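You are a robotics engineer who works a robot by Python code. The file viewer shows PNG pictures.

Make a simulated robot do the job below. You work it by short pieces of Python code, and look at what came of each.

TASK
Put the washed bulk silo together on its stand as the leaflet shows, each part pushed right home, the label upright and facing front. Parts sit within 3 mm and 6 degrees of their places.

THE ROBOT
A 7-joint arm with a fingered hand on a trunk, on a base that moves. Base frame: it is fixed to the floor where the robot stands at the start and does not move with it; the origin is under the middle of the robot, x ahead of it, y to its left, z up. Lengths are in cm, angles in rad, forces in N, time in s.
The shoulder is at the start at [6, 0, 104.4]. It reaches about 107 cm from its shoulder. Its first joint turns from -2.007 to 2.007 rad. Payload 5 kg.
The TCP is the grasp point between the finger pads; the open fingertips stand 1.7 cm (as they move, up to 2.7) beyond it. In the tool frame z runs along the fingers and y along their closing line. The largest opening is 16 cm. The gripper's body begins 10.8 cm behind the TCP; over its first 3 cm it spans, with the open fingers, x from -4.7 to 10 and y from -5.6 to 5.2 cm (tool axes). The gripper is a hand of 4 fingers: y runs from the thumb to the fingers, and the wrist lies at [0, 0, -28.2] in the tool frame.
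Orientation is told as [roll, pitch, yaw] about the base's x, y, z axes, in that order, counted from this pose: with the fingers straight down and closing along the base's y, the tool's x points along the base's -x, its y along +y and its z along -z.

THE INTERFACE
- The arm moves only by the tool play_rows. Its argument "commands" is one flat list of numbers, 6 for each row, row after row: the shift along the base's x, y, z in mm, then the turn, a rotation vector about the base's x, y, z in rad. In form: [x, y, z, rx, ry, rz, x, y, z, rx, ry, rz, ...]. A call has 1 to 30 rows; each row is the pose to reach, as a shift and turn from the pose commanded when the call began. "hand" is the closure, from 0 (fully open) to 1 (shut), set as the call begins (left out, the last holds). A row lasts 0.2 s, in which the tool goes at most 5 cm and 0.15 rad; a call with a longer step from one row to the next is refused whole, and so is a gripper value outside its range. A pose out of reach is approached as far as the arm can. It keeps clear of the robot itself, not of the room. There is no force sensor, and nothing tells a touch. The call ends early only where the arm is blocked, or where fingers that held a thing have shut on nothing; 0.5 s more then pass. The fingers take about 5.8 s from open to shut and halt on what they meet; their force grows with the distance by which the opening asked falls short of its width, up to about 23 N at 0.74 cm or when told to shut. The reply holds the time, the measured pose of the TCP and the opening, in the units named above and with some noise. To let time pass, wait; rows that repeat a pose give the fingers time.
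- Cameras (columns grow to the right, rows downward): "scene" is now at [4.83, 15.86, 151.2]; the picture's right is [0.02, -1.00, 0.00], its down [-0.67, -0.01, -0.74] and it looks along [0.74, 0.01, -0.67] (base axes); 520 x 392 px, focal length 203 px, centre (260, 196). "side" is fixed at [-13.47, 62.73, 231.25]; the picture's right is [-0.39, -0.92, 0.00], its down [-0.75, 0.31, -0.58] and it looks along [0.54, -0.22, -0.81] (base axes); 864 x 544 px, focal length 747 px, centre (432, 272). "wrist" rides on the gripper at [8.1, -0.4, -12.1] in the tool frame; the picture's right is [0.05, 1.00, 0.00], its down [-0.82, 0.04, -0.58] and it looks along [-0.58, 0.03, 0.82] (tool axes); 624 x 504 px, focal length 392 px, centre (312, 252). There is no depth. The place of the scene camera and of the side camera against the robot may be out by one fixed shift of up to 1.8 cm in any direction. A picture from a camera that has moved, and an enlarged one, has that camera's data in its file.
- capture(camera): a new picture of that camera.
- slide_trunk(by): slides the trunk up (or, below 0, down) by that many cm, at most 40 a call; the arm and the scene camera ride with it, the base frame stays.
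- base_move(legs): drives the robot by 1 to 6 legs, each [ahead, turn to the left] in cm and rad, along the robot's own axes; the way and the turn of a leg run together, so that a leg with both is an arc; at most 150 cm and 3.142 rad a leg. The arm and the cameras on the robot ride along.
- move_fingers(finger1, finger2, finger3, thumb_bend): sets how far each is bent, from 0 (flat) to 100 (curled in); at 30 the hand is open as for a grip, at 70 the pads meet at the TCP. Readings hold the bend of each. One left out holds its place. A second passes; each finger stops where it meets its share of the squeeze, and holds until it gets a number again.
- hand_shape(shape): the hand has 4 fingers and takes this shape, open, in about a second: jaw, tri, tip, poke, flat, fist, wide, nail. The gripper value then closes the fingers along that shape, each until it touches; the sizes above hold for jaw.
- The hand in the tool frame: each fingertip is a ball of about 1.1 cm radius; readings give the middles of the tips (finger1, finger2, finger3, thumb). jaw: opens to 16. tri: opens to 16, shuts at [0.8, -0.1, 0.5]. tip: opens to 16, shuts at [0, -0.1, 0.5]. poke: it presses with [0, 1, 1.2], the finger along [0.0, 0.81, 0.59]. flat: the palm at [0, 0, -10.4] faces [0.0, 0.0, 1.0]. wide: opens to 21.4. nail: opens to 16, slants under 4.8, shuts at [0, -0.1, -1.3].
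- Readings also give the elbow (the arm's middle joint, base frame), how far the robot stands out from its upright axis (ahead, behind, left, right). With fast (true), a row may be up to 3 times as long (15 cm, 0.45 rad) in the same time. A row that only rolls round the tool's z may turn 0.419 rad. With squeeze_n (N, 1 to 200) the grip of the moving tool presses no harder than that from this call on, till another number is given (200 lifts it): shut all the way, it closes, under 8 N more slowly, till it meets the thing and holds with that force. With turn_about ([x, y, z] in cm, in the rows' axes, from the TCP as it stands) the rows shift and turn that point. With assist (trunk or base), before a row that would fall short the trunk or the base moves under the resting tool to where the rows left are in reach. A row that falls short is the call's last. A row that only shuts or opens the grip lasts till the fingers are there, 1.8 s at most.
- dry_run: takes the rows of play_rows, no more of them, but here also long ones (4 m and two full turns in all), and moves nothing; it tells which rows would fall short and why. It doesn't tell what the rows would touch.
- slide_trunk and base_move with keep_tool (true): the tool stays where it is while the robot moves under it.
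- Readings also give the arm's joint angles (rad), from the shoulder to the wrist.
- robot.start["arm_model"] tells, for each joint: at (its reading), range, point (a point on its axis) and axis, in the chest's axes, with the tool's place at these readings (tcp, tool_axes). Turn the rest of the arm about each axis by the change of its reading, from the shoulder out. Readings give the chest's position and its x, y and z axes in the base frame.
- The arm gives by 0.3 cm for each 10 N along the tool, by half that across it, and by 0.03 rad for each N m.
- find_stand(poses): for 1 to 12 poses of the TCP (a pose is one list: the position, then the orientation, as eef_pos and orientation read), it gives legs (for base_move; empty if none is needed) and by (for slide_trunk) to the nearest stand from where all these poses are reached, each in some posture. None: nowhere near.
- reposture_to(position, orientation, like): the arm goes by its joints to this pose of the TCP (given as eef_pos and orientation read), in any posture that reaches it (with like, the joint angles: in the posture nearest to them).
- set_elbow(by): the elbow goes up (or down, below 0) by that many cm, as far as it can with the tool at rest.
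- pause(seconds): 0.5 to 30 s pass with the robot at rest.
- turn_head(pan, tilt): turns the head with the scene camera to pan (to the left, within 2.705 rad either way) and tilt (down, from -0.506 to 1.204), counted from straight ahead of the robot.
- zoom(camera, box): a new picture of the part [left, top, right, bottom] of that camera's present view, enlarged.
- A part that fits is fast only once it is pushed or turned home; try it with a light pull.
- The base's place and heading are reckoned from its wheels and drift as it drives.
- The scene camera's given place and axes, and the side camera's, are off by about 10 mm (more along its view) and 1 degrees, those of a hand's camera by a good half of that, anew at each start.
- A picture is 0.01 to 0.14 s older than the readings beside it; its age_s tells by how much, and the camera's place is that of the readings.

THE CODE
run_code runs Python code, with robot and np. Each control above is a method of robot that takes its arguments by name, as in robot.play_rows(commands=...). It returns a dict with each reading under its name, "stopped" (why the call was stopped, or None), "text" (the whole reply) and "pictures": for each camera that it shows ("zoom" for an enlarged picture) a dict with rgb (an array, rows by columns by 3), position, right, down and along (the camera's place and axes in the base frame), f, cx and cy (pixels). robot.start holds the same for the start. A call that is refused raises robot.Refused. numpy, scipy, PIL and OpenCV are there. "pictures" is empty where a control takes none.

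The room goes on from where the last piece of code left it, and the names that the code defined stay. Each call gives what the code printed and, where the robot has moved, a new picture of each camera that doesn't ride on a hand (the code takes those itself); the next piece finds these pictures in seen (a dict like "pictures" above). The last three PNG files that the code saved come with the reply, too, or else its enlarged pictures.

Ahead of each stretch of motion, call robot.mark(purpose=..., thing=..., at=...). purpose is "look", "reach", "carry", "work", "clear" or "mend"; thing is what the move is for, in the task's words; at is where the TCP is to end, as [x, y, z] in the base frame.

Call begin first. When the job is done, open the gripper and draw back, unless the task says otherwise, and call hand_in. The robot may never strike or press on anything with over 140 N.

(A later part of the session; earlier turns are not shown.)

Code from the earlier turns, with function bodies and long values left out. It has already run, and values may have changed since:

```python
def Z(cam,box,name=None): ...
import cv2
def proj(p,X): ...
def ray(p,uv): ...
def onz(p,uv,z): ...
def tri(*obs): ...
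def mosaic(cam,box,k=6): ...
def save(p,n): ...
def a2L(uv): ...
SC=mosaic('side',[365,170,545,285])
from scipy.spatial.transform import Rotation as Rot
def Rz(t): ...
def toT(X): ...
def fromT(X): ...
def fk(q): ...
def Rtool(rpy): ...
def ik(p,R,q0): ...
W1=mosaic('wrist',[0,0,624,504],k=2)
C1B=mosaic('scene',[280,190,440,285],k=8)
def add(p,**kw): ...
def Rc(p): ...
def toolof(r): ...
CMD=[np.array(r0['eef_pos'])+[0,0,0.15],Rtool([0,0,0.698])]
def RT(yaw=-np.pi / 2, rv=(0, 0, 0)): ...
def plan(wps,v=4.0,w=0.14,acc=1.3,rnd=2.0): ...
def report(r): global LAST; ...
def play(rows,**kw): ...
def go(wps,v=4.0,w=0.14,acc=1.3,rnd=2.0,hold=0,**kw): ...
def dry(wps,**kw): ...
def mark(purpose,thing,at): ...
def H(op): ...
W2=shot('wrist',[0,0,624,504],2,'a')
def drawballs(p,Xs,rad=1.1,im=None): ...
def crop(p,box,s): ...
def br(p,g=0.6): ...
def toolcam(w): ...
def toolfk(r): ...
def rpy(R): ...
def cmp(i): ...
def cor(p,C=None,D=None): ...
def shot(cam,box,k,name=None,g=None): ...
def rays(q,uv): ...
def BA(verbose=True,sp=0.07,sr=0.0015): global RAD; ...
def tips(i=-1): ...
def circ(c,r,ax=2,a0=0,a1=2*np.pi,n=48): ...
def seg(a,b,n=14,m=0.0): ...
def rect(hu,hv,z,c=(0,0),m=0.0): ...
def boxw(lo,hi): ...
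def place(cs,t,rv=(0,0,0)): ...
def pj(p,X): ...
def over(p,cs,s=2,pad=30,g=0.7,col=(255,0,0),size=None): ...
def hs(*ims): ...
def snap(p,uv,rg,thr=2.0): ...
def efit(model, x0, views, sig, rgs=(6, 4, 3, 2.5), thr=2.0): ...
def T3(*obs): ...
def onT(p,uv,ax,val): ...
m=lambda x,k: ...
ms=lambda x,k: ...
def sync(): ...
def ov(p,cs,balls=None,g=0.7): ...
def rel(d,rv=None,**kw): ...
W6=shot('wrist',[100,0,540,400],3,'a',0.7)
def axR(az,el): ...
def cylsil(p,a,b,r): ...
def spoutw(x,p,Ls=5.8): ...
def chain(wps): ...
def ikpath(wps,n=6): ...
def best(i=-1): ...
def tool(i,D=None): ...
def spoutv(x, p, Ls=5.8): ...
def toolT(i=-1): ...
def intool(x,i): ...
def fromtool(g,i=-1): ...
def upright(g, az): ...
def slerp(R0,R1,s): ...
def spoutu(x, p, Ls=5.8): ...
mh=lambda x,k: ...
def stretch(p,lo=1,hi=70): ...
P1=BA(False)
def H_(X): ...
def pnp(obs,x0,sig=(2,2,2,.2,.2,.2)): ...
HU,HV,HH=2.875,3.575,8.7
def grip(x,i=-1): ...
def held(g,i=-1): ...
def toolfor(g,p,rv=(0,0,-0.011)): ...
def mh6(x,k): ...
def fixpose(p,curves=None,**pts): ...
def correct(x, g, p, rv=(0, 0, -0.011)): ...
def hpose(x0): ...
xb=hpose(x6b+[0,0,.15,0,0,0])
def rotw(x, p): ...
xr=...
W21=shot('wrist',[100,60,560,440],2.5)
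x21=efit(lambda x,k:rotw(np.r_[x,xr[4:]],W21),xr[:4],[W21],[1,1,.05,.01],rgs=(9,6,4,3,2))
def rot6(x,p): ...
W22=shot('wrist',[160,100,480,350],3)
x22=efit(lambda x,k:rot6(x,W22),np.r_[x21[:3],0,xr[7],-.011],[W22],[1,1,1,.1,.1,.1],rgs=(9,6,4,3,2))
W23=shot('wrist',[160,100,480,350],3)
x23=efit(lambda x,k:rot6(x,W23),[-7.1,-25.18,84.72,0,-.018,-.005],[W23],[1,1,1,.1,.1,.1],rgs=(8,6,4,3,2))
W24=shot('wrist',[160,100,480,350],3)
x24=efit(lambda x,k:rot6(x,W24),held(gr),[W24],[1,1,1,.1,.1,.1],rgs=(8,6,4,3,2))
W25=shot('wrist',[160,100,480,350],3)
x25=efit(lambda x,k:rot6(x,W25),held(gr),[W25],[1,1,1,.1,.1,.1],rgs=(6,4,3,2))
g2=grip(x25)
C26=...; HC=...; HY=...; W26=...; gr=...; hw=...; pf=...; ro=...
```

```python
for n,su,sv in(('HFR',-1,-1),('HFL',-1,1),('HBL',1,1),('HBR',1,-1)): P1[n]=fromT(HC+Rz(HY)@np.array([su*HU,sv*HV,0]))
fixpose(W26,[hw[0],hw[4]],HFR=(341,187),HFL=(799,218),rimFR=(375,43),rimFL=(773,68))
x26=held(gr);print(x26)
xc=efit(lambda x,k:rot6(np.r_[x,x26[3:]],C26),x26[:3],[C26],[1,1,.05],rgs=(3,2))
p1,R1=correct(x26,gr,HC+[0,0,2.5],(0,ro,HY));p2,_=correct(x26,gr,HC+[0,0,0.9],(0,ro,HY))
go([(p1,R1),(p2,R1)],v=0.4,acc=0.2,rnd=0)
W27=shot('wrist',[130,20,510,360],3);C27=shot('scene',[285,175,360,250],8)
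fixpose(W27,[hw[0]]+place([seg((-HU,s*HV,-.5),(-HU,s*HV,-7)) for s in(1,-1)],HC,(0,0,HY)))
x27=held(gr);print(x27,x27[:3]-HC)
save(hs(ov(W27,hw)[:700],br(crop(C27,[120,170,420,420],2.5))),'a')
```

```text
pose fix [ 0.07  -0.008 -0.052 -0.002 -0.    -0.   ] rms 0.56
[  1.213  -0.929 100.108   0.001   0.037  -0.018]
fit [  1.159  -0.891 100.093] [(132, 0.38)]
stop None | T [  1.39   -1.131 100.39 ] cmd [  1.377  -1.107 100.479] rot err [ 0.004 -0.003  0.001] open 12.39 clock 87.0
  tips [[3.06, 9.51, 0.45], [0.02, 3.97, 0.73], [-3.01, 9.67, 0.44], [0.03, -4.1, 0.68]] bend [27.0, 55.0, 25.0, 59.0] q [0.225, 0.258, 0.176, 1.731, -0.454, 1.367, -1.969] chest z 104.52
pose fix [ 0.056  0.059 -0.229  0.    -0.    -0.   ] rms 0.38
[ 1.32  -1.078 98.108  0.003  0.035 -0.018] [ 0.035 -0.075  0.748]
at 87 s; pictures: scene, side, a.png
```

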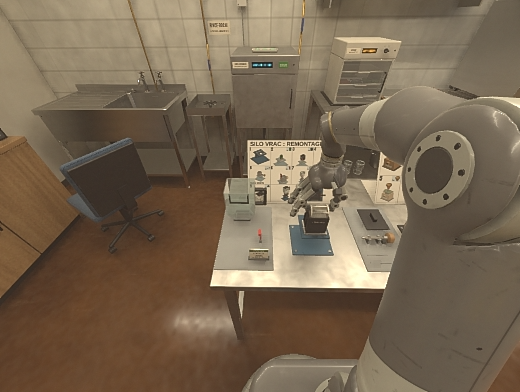

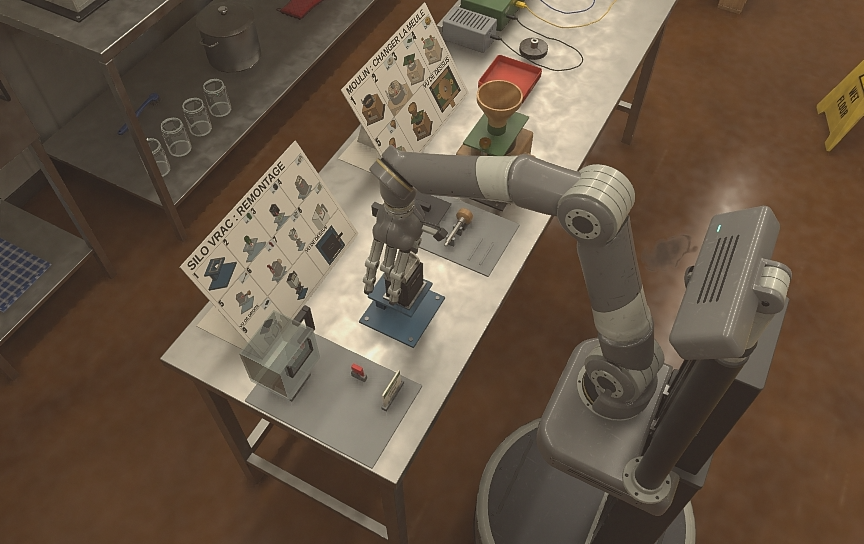

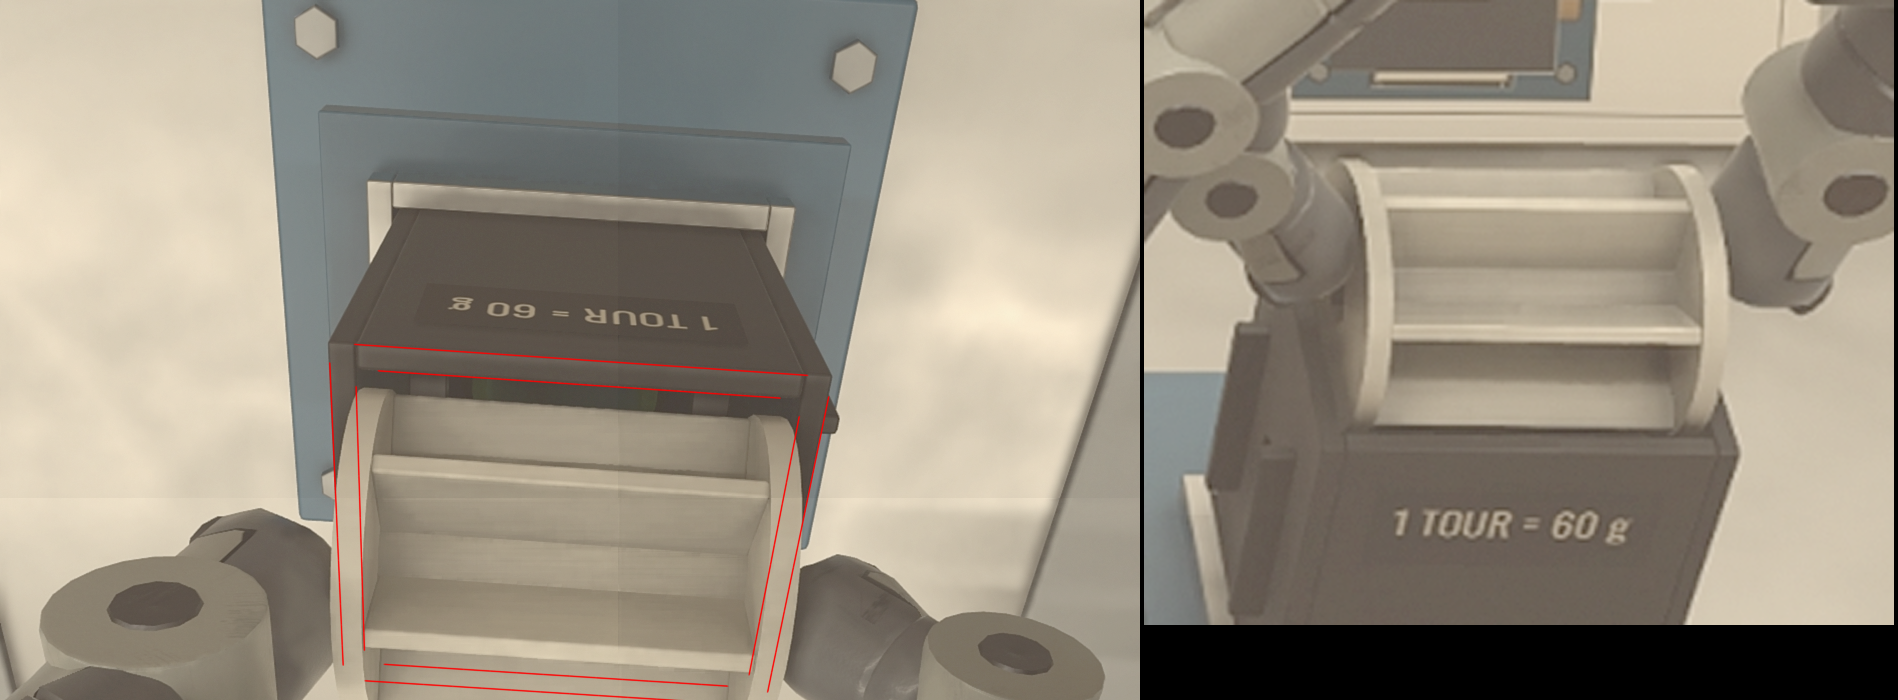

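```python
fixpose(W27,None,HFR=(332,343),HFL=(831,377),rimFR=(369,181),rimFL=(795,207),boltFR=(316,32),boltFL=(854,68),plFR=(319,112),plFL=(850,145))
x27=held(gr);print(x27[:3]-HC)
go([correct(x27,gr,HC+[0,0,-0.25],(0,ro,HY))],v=0.4,acc=0.3)
print(held(gr)[:3]-HC,toT(tips()))
mark('clear','rotor',toT(CMD[0])+[0,0,1.5])
report(robot.move_fingers(finger2=52,thumb_bend=53))
W28=shot('wrist',[130,20,510,360],3);C28=shot('scene',[285,175,360,250],8)
save(hs(br(W28,.55),br(crop(C28,[120,170,420,420],2.5))),'a')
```

```text
pose fix [ 0.02  -0.002 -0.091 -0.001  0.001  0.   ] rms 0.88
[-0.034 -0.098  0.887]
stop None | T [ 1.476 -1.06  99.27 ] cmd [ 1.414 -1.003 99.342] rot err [0.002 0.002 0.002] open 12.39 clock 88.3
  tips [[3.06, 9.51, 0.45], [0.02, 3.97, 0.73], [-3.01, 9.67, 0.44], [0.03, -4.1, 0.68]] bend [27.0, 55.0, 25.0, 59.0] q [0.22, 0.274, 0.176, 1.742, -0.456, 1.344, -1.95] chest z 104.52
[ 0.012 -0.056 -0.216] [[-1.602  8.455 98.687]
 [ 1.356  2.867 98.505]
 [ 4.47   8.527 98.647]
 [ 1.231 -5.199 98.731]]
stop None | T [ 1.469 -1.067 99.27 ] cmd [ 1.414 -1.003 99.342] rot err [0.002 0.002 0.002] open 13.05 clock 89.5
  tips [[3.06, 9.51, 0.45], [0.0, 4.63, 0.63], [-3.01, 9.67, 0.44], [-0.03, -4.68, 0.49]] bend [27.0, 52.0, 25.0, 53.0] q [0.22, 0.274, 0.176, 1.742, -0.456, 1.342, -1.95] chest z 104.52
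at 90 s; pictures: scene, side, a.png
```

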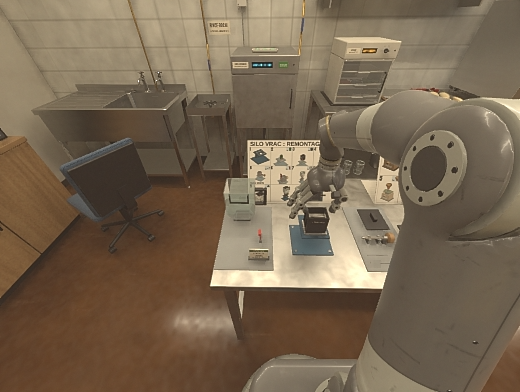

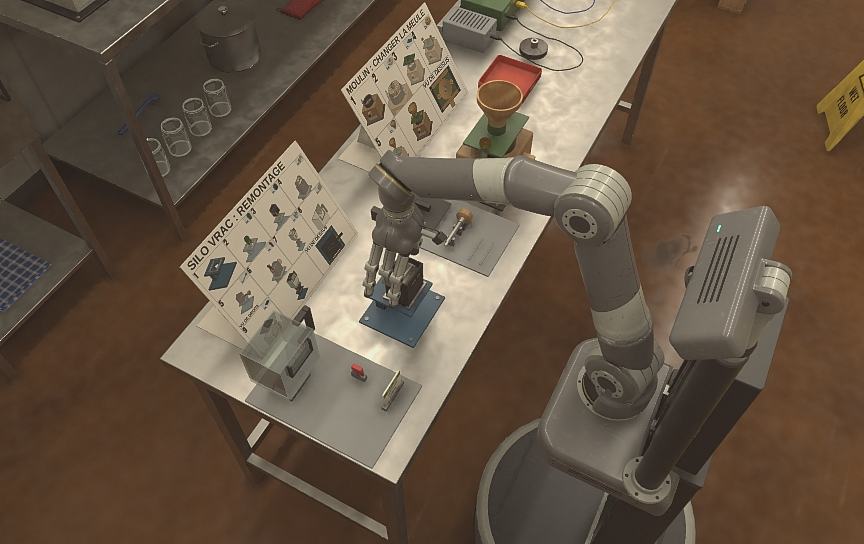

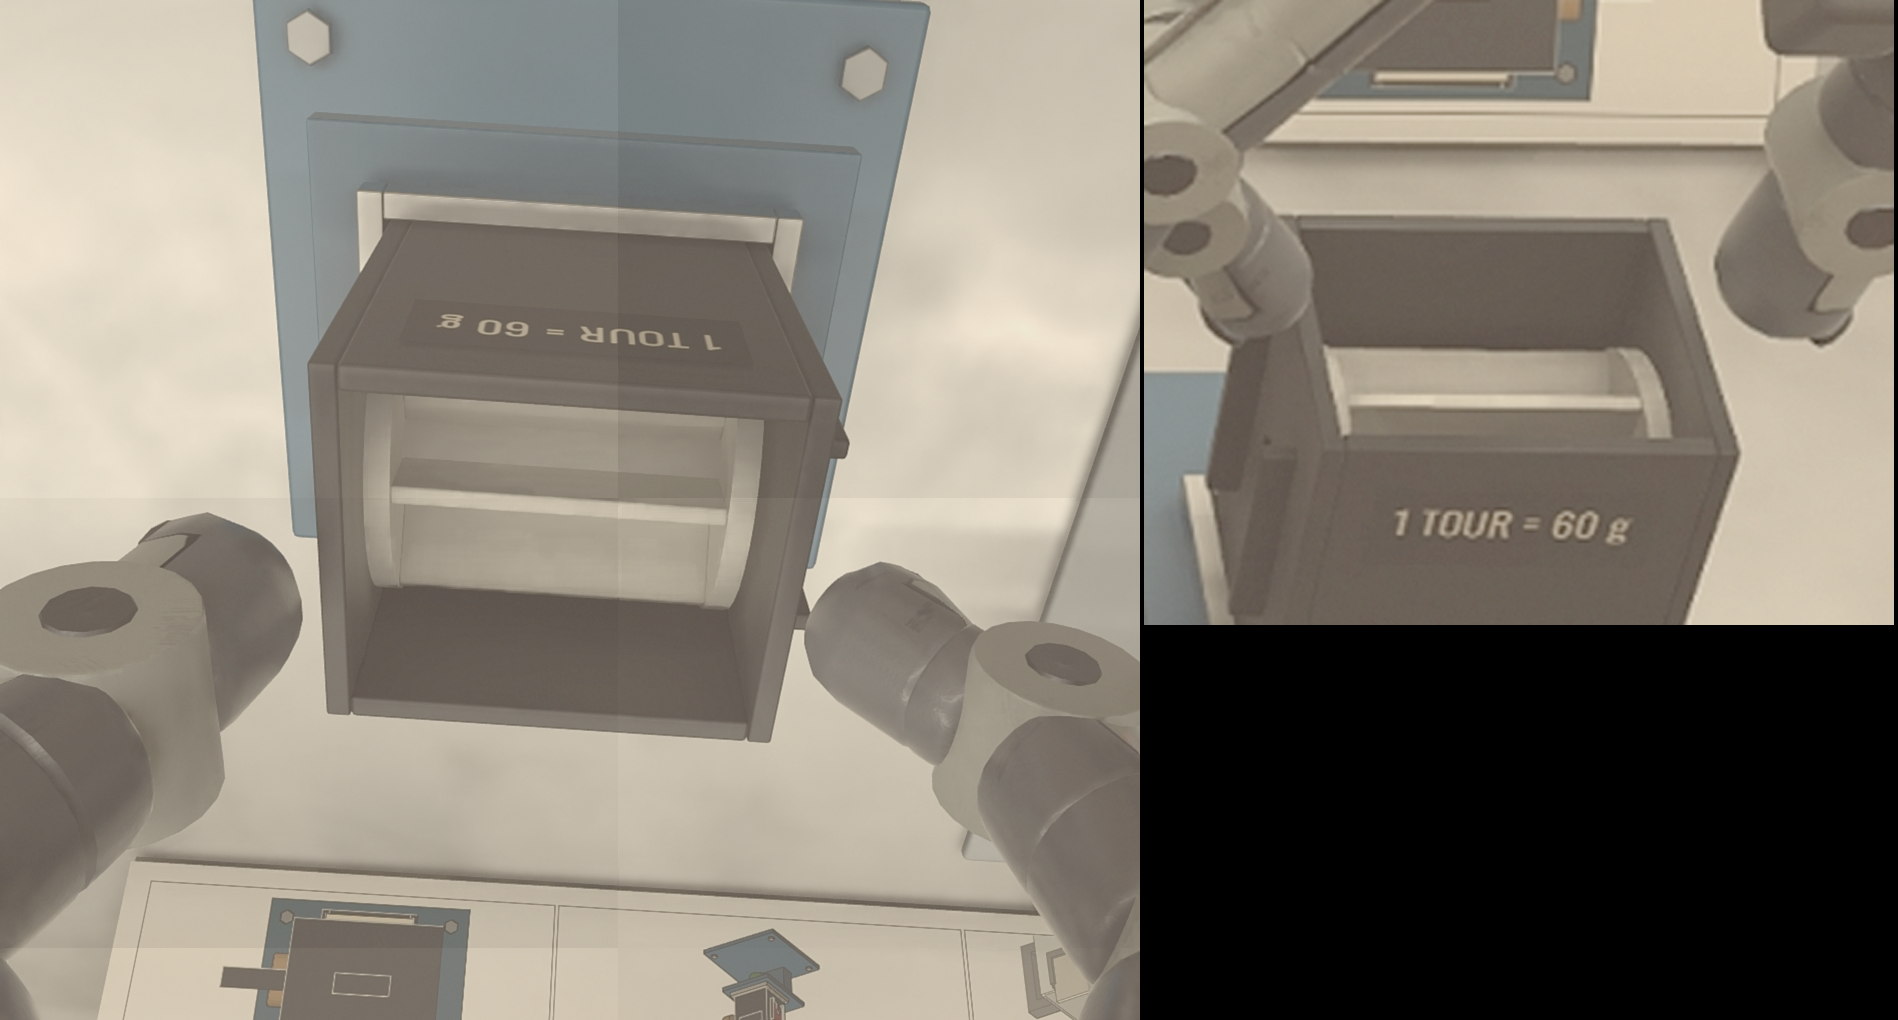

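```python
W28=shot('wrist',[130,20,510,360],3);C28=shot('scene',[285,175,360,250],8);S28=shot('side',[350,200,470,330],6)
fixpose(W28,hw,HFR=(310,362),HFL=(842,400),HBR=(328,712),HBL=(771,742),rimFR=(358,191),rimFL=(803,220),boltFR=(309,38),boltFL=(864,75),plFR=(307,120),plFL=(861,155))
vs=[]
for a_,b_ in(((391,494),(120+(1640-1144)/2.5,170+402/2.5)),((725,516),(120+(1350-1144)/2.5,170+400/2.5))):
    X,e=T3((W28,a_),(C28,b_));print((X-HC)@Rz(HY),e,(onT(W28,a_,2,HC[2]-3.8+2.36)-HC)@Rz(HY))
def rotin(x,k):
    r,hl,th=xr[4:7]
    cs=[circ((0,y,0),r,1,*([1.0,2.4] if k==0 else [.9,1.6]),16) for y in(hl,hl-th,-hl,-hl+th)[(0 if k==0 else 2):]]
    cs+=place([seg((s*xr[8],-hl+.6,2.36),(s*xr[8],hl-.6,2.36)) for s in(1,-1)],(0,0,0),(0,0,0))
    cs+=place([seg((-xr[8],-hl+.6,2.36),(-xr[8],hl-.6,2.36))],(0,0,0),(0,np.pi/3,0))
    if k==0: cs+=place([seg((xr[8],-hl+.6,2.36),(xr[8],hl-.6,2.36))],(0,0,0),(0,-np.pi/3,0))
    return place(cs,x[:3],x[3:6])
x28=efit(rotin,np.r_[HC+[0,-.05,-3.8],0,0,HY],[W28,C28],[.2,.2,.2,.02,.1,.03],rgs=(6,4,3,2),thr=1);print((x28[:3]-HC)@Rz(HY))
save(hs(over(W28,rotin(x28,0),size=700),over(C28,rotin(x28,1),size=600),br(crop(S28,[180,340,460,680],2))),'a')
```

```text
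pose fix [ 0.004  0.099 -0.119 -0.003  0.001  0.   ] rms 0.65
[-0.354 -2.713 -1.471] [0.0, 0.0] [-0.369 -2.71  -1.44 ]
[-0.403  2.498 -1.443] [0.02, 0.02] [-0.39   2.509 -1.44 ]
fit [ 1.187 -1.089 93.56   0.002  0.002 -0.015] [(71, 0.17), (70, 0.15)]
[-0.097 -0.088 -3.8  ]
at 90 s; pictures: a.png
```

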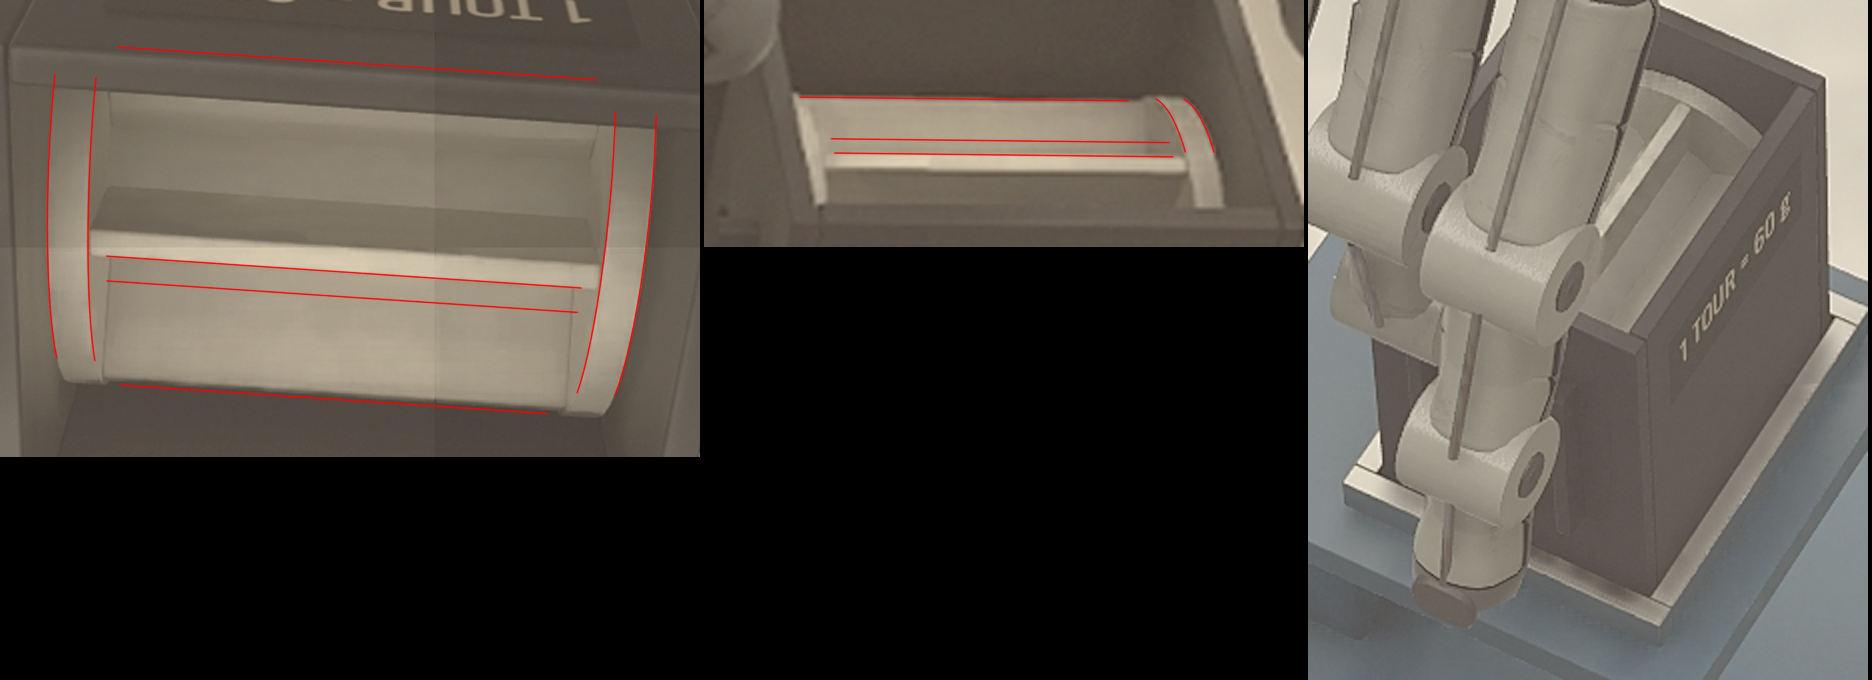

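```python
t2=toT(tips())[1];tg=HC+[-0.36,0.5,-1.45+1.05];d=tg-t2;print(d)
p0=toT(CMD[0]);mark('work','rotor',p0+d)
go([p0+[0,0,0.7],p0+[d[0],d[1],0.7],p0+d-[0,0,0.3]],v=1.2,acc=0.5,rnd=0.25,squeeze_n=200)
print(toT(tips())-HC)
rel((0.36,0,0),v=0.15,acc=0.2)
print(toT(tips())-HC)
W29=shot('wrist',[200,20,600,360],3);C29=shot('scene',[285,175,360,250],8)
save(hs(ov(W29,hw,g=.55),br(crop(C29,[120,170,420,420],2.5))),'a')
```

```text
[-0.543 -4.088 -1.504]
stop None | T [ 0.905 -5.023 97.87 ] cmd [ 0.871 -5.09  97.539] rot err [ 0.012 -0.002 -0.002] open 12.97 clock 91.7
  tips [[3.06, 9.51, 0.45], [0.0, 4.63, 0.63], [-3.01, 9.67, 0.44], [0.02, -4.71, 0.45]] bend [27.0, 53.0, 25.0, 53.0] q [0.281, 0.284, 0.152, 1.765, -0.424, 1.295, -2.025] chest z 104.45
[[-3.398  5.489 -0.053]
 [-0.405  0.566 -0.183]
 [ 2.674  5.566 -0.068]
 [-0.552 -8.77   0.115]]
stop None | T [ 1.28  -5.167 97.8  ] cmd [ 1.231 -5.09  97.539] rot err [ 0.013 -0.002 -0.001] open 12.96 clock 93.0
  tips [[3.06, 9.51, 0.45], [0.0, 4.7, 0.61], [-3.01, 9.67, 0.44], [0.02, -4.71, 0.45]] bend [27.0, 52.0, 25.0, 53.0] q [0.283, 0.295, 0.15, 1.751, -0.424, 1.3, -2.028] chest z 104.44
[[-2.987  5.32  -0.049]
 [-0.001  0.462 -0.17 ]
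 [ 3.085  5.387 -0.063]
 [-0.164 -8.944  0.087]]
at 93 s; pictures: scene, side, a.png
```

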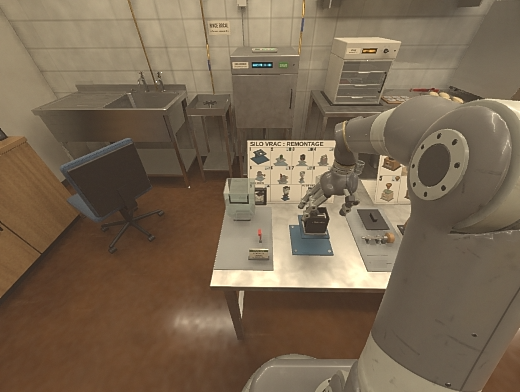

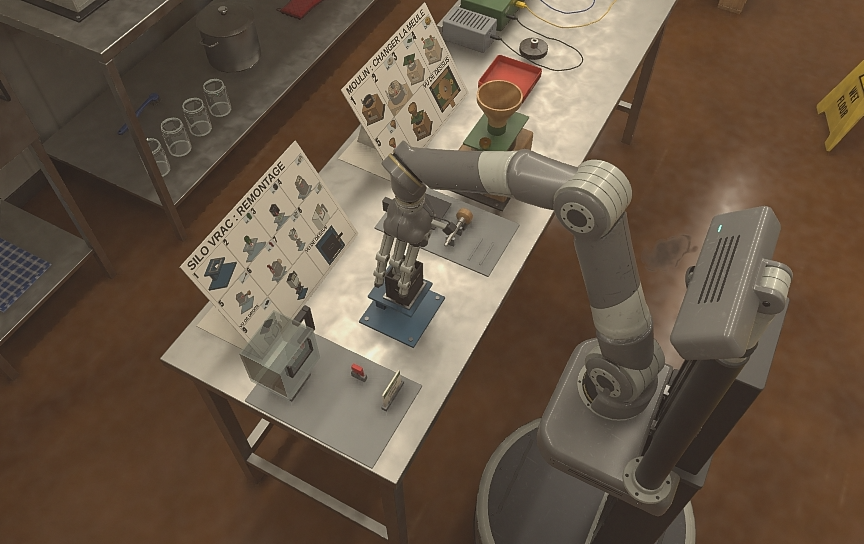

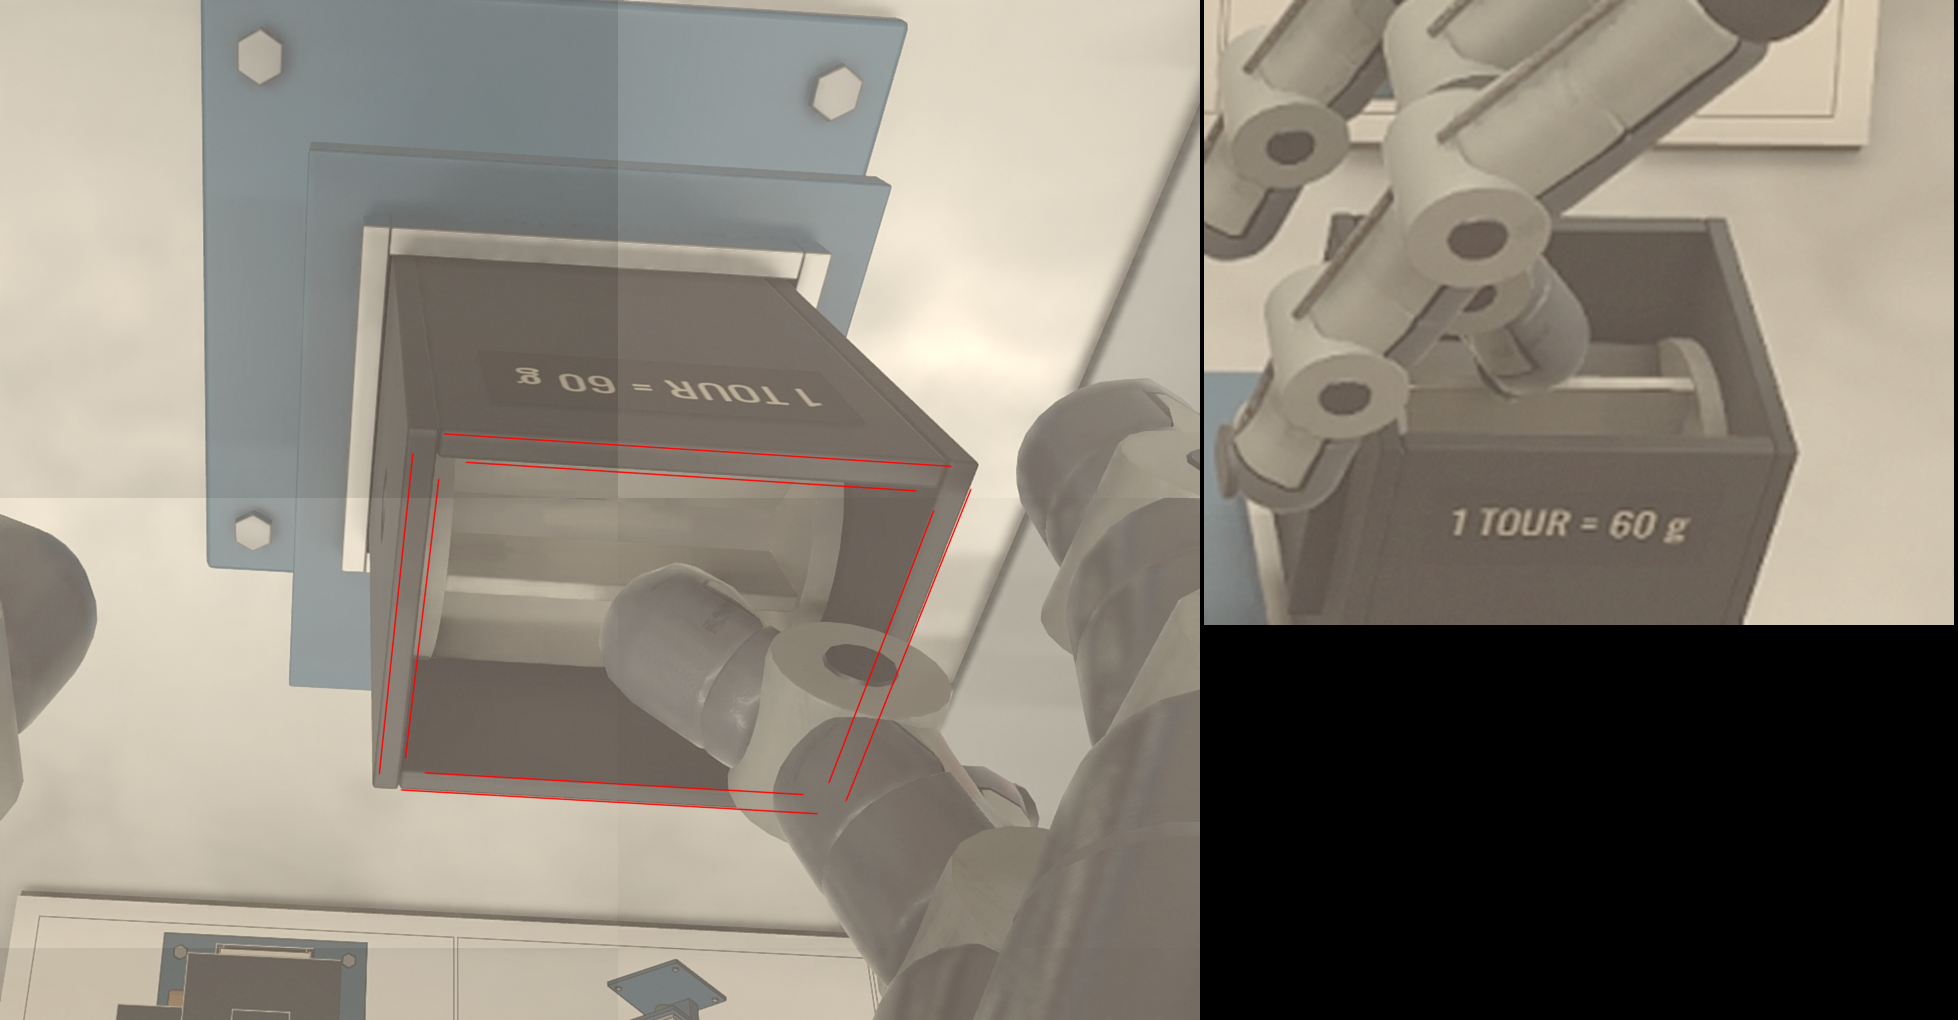

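```python
def hexsil(rc,y0,y1): return [seg((rc*np.cos(t),y0,rc*np.sin(t)),(rc*np.cos(t),y1,rc*np.sin(t))) for t in np.arange(6)*np.pi/3]
def axw(x,p,D):
    # origin: collar's face toward the shaft; y to the tip. D: hex corner r, collar r, collar len, knob r, knob start, knob end, head r, head start
    R=Rot.from_rotvec(x[3:6]).as_matrix();t=np.array(x[:3]);o=(toT(cor(p)['position'])-t)@R;a=np.arctan2(o[2],o[0])
    hx=[c for c,th in zip(hexsil(D[0],1.0,6.2),np.arange(6)*np.pi/3) if np.cos(th-a)>-0.4]
    cs=hx+[circ((0,0,0),D[1],1,a-1.2,a+1.2,12),circ((0,-D[2],0),D[1],1,a-1.2,a+1.2,12),circ((0,D[7],0),D[6],1,a-1.4,a+1.4,10)]
    if o[1]>4: cs.append(circ((0,-D[5],0),D[3],1,a-1.3,a+1.3,20))
    y=R[:,1]
    return [c@R.T+t for c in cs]+cylsil(p,t-y*.1,t-y*(D[2]-.1),D[1])+cylsil(p,t-y*D[4],t-y*D[5],D[3])
for n,uv in dict(tip=(698,642),headstart=(670,641),hexend=(649,640),collar=(348,624),collar0=(286,620)).items(): print(n,onT(W21,uv,2,83.1))
for n,uv in dict(k0=(266,708),k1=(194,705)).items(): print(n,onT(W21,uv,2,83.1+1.4))
VA=[SC,C1B,W1,W21,W2,W6]
xa=efit(lambda x,k:axw(x,VA[k],x[6:]),[1.0,-29.45,83.1,0,0,-.011,.53,.85,1.42,2.05,2.0,3.55,.47,7.6],VA,[1,1,1,.03,.05,.05]+[.2]*8,rgs=(5,4,3,2,2))
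save(np.vstack([hs(*[cv2.resize(over(p,axw(xa,p,xa[6:]),size=600),None,fx=1,fy=1) for p in VA[:3]])]),'a');save(hs(*[over(p,axw(xa,p,xa[6:]),size=700) for p in VA[3:]]),'b')
```

```text
tip [  1.05  -21.098  83.1  ]
headstart [  1.056 -21.788  83.1  ]
hexend [  1.052 -22.306  83.1  ]
collar [  0.938 -29.647  83.1  ]
collar0 [  0.891 -31.137  83.1  ]
k0 [  2.452 -31.459  84.5  ]
k1 [  2.446 -33.165  84.5  ]
Traceback (most recent call last):
  File "code54", line 14, in <module>
    xa=efit(lambda x,k:axw(x,VA[k],x[6:]),[1.0,-29.45,83.1,0,0,-.011,.53,.85,1.42,2.05,2.0,3.55,.47,7.6],VA,[1,1,1,.03,.05,.05]+[.2]*8,rgs=(5,4,3,2,2))
  File "code16", line 41, in efit
    x=least_squares(lambda y:np.concatenate(rs(y)+[(y-x0)/np.array(sig)]),x,loss='soft_l1',f_scale=0.7,x_scale=np.array(sig)).x
      ~~~~~~~~~~~~~^^^^^^^^^^^^^^^^^^^^^^^^^^^^^^^^^^^^^^^^^^^^^^^^^^^^^^^^^^^^^^^^^^^^^^^^^^^^^^^^^^^^^^^^^^^^^^^^^^^^^^^^^^
  File "code16", line 41, in <lambda>
    x=least_squares(lambda y:np.concatenate(rs(y)+[(y-x0)/np.array(sig)]),x,loss='soft_l1',f_scale=0.7,x_scale=np.array(sig)).x
                                            ~~^^^
  File "code16", line 40, in rs
    def rs(y): return [np.concatenate([((proj(q,fromT(c))-e[0])*e[1]).sum(1)[e[2]] for c,e in zip(model(y,k),E[k])]) for k,q in enumerate(qs)]
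                                         ~~~~~~~~~~~~~~~~^~~~~
ValueError: operands could not be broadcast together with shapes (20,2) (14,2)
at 93 s; pictures: none, as the robot has not moved
```

```python
def axw(x,p,D,xref,parts='hcgk'):
    R=Rot.from_rotvec(x[3:6]).as_matrix();t=np.array(x[:3]);o=(toT(cor(p)['position'])-xref[:3]);a=np.arctan2(o[2],o[0]);y=R[:,1];cs=[];sl=[]
    if 'h' in parts: cs+=[c for c,th in zip(hexsil(D[0],1.0,6.2),np.arange(6)*np.pi/3) if np.cos(th-a)>-0.4]
    if 'c' in parts: cs+=[circ((0,0,0),D[1],1,a-1.2,a+1.2,12),circ((0,-D[2],0),D[1],1,a-1.2,a+1.2,12)];sl+=cylsil(p,t-y*.1,t-y*(D[2]-.1),D[1])
    if 'g' in parts: cs+=[circ((0,D[7],0),D[6],1,a-1.4,a+1.4,10)];sl+=[c[::3] for c in cylsil(p,t+y*D[7],t+y*(D[7]+.3),D[6])]
    if 'k' in parts:
        if o[1]>4: cs.append(circ((0,-D[5],0),D[3],1,a-1.3,a+1.3,20))
        sl+=cylsil(p,t-y*2.1,t-y*3.3,D[3])
    return [c@R.T+t for c in cs]+sl
xa0=np.array([0.96,-29.6,83.1,0,0,-.011,.53,.85,1.48,2.05,2.0,3.55,.47,7.85])
xa=efit(lambda x,k:axw(x,VA[k],x[6:],xa0),xa0,VA,[1,1,1,.03,.05,.05]+[.2]*8,rgs=(5,4,3,2,2));AD=xa[6:]
save(hs(*[over(p,axw(xa,p,AD,xa0),size=600) for p in VA[:3]]),'a');save(hs(*[over(p,axw(xa,p,AD,xa0),size=700) for p in VA[3:]]),'b')
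```

```text
fit [  1.042 -29.64   82.971   0.018   0.16    0.004   0.549   0.896   1.36    2.081   2.      3.428   0.507   7.849] [(169, 0.24), (157, 0.35), (170, 0.49), (130, 0.46), (128, 0.27), (163, 0.34)]
at 93 s; pictures: a.png, b.png
```

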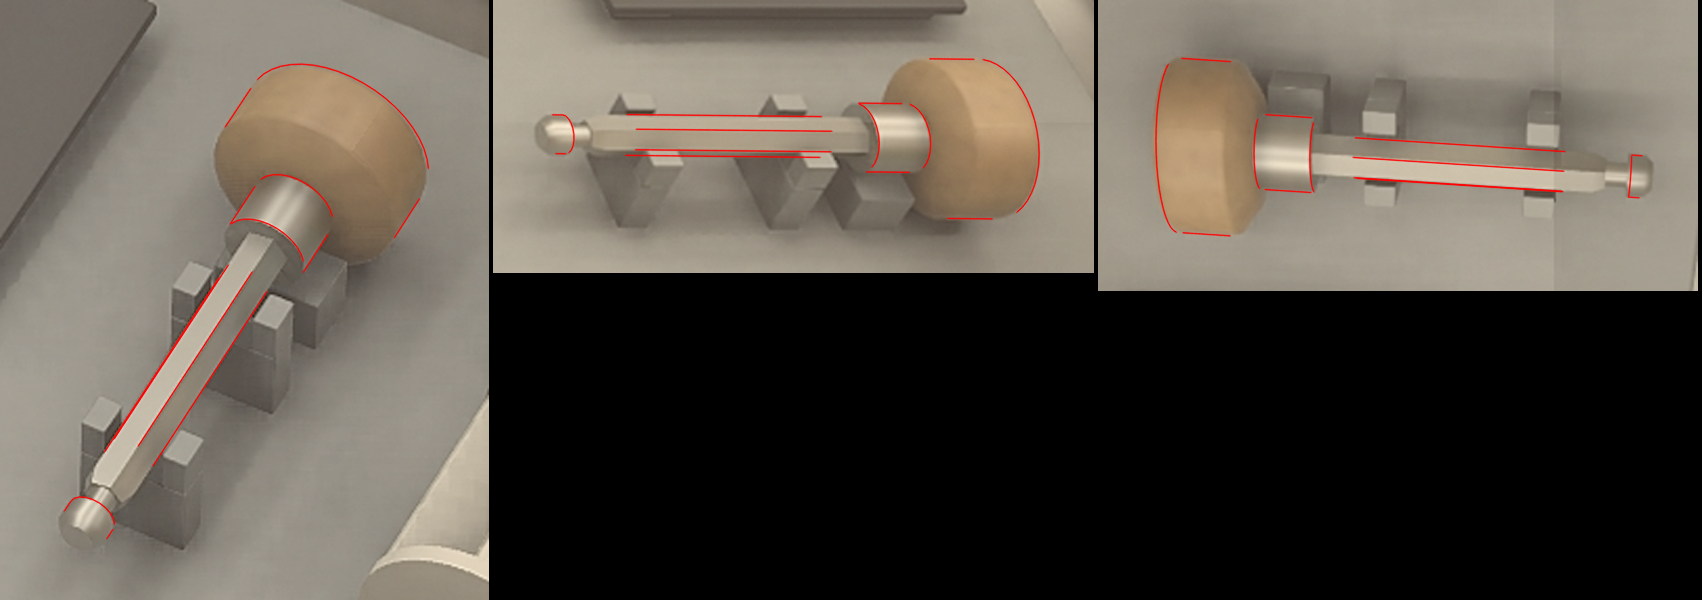

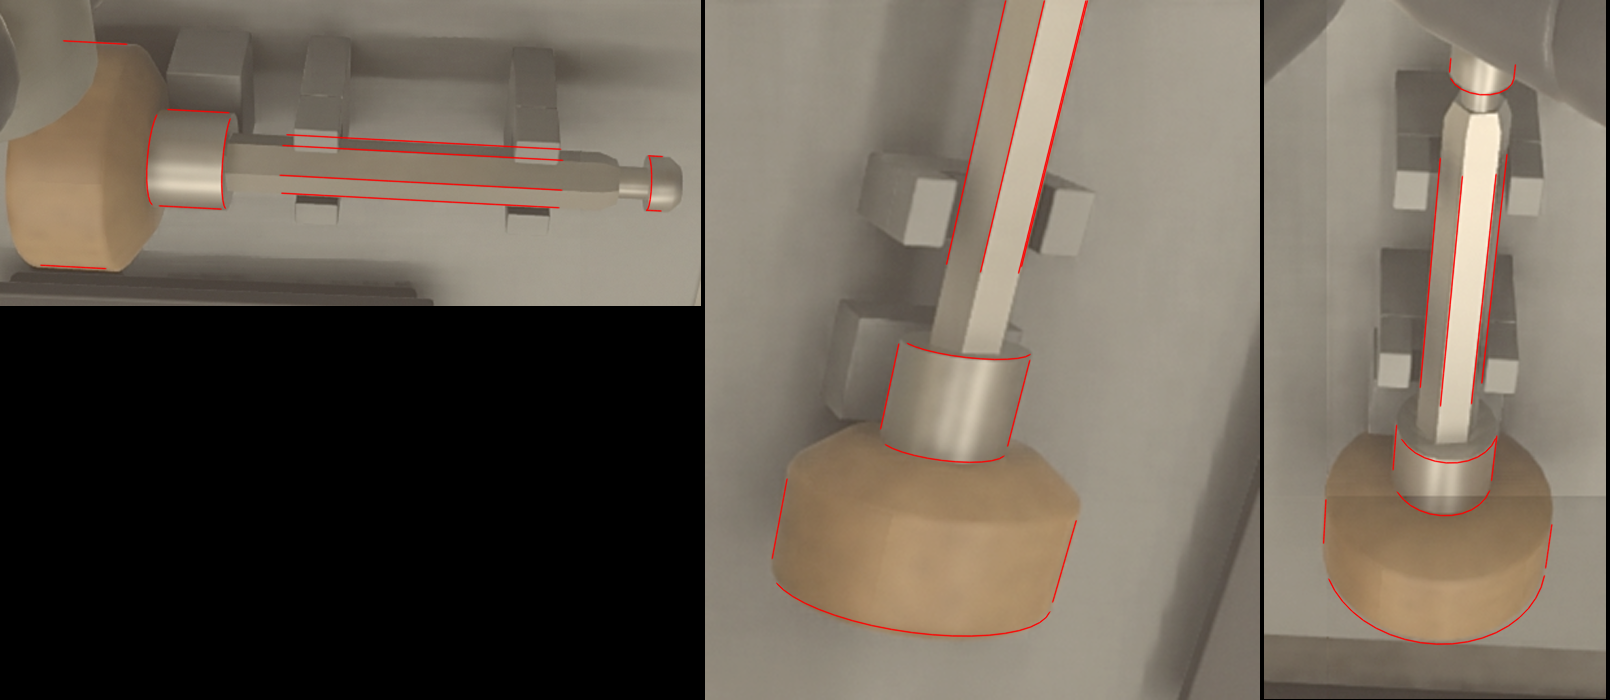

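```python
Ra=Rot.from_rotvec(xa[3:6]).as_matrix();kn=xa[:3]-2.7*Ra[:,1];print(kn)
pk=kn+[-0.2,0,0.8]
mark('clear','rotor',toT(CMD[0])+[0,0,4])
rel((0,0,4),v=2,acc=0.8)
mark('reach','axle',pk)
report(robot.move_fingers(finger1=52,finger2=56,finger3=52,thumb_bend=56))
W30=shot('wrist',[200,0,600,340],3)
YA=-np.pi/2+0.003
wp=[((0,-17,101.5),slerp(CMD[1],RT(YA),.6)),(pk+[0,0,12],RT(YA)),(pk+[0,0,4],RT(YA))]
go(wp,v=3.5);cmp(-1)
W31=shot('wrist',[100,0,560,400],2.5);S31=shot('side',[350,200,470,330],6);C31=shot('scene',[285,175,360,250],8)
save(ov(W31,axw(xa,W31,AD,xa0),[0,1,2,3]),'a');print(toT(tips()))
save(hs(br(crop(S31,[180,340,460,680],3)),br(crop(C31,[120,200,420,500],3))),'b')
```

```text
[  1.049 -32.339  82.921]
stop None | T [  1.273  -5.018 101.42 ] cmd [  1.231  -5.09  101.539] rot err [-0.     0.002 -0.   ] open 12.97 clock 94.4
  tips [[3.06, 9.51, 0.45], [0.0, 4.7, 0.61], [-3.01, 9.67, 0.44], [0.02, -4.71, 0.45]] bend [27.0, 52.0, 25.0, 53.0] q [0.274, 0.262, 0.15, 1.698, -0.468, 1.407, -2.059] chest z 104.44
stop None | T [  1.266  -5.012 101.4  ] cmd [  1.231  -5.09  101.539] rot err [-0.     0.002 -0.   ] open 9.6 clock 95.7
  tips [[3.02, 6.64, 1.12], [0.0, 3.9, 0.57], [-2.94, 7.02, 1.12], [0.0, -4.14, 0.44]] bend [42.0, 56.0, 40.0, 56.0] q [0.274, 0.264, 0.15, 1.698, -0.468, 1.407, -2.059] chest z 104.44
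stop None | T [  0.899 -32.451  87.52 ] cmd [  0.849 -32.339  87.721] rot err [0.002 0.002 0.005] open 7.77 clock 99.4
  tips [[2.96, 4.59, 0.65], [0.0, 3.9, 0.57], [-3.06, 4.65, 0.72], [0.0, -4.14, 0.44]] bend [52.0, 56.0, 52.0, 56.0] q [0.496, 0.646, -0.176, 1.485, -0.206, 1.203, -1.038] chest z 104.44
-1 read [  0.899 -32.451  87.52 ] [-0.002, 0.002, -1.563]
-1 cam  [  0.802 -32.551  87.525] [-0.001, 0.0018, -1.5632]
-1 fk   [  0.694 -32.609  87.634] [-0.0018, 0.0024, -1.5636]
[33.24, -2.19, 104.44] [[0.7666, 0.6422, -0.0002], [-0.6422, 0.7666, 0.0001], [0.0002, 0.0, 1.0]]
[[  5.326 -29.552  86.952]
 [  4.658 -32.517  87.027]
 [  5.431 -35.571  86.869]
 [ -3.382 -32.578  87.17 ]]
at 99 s; pictures: scene, side, a.png, b.png
```

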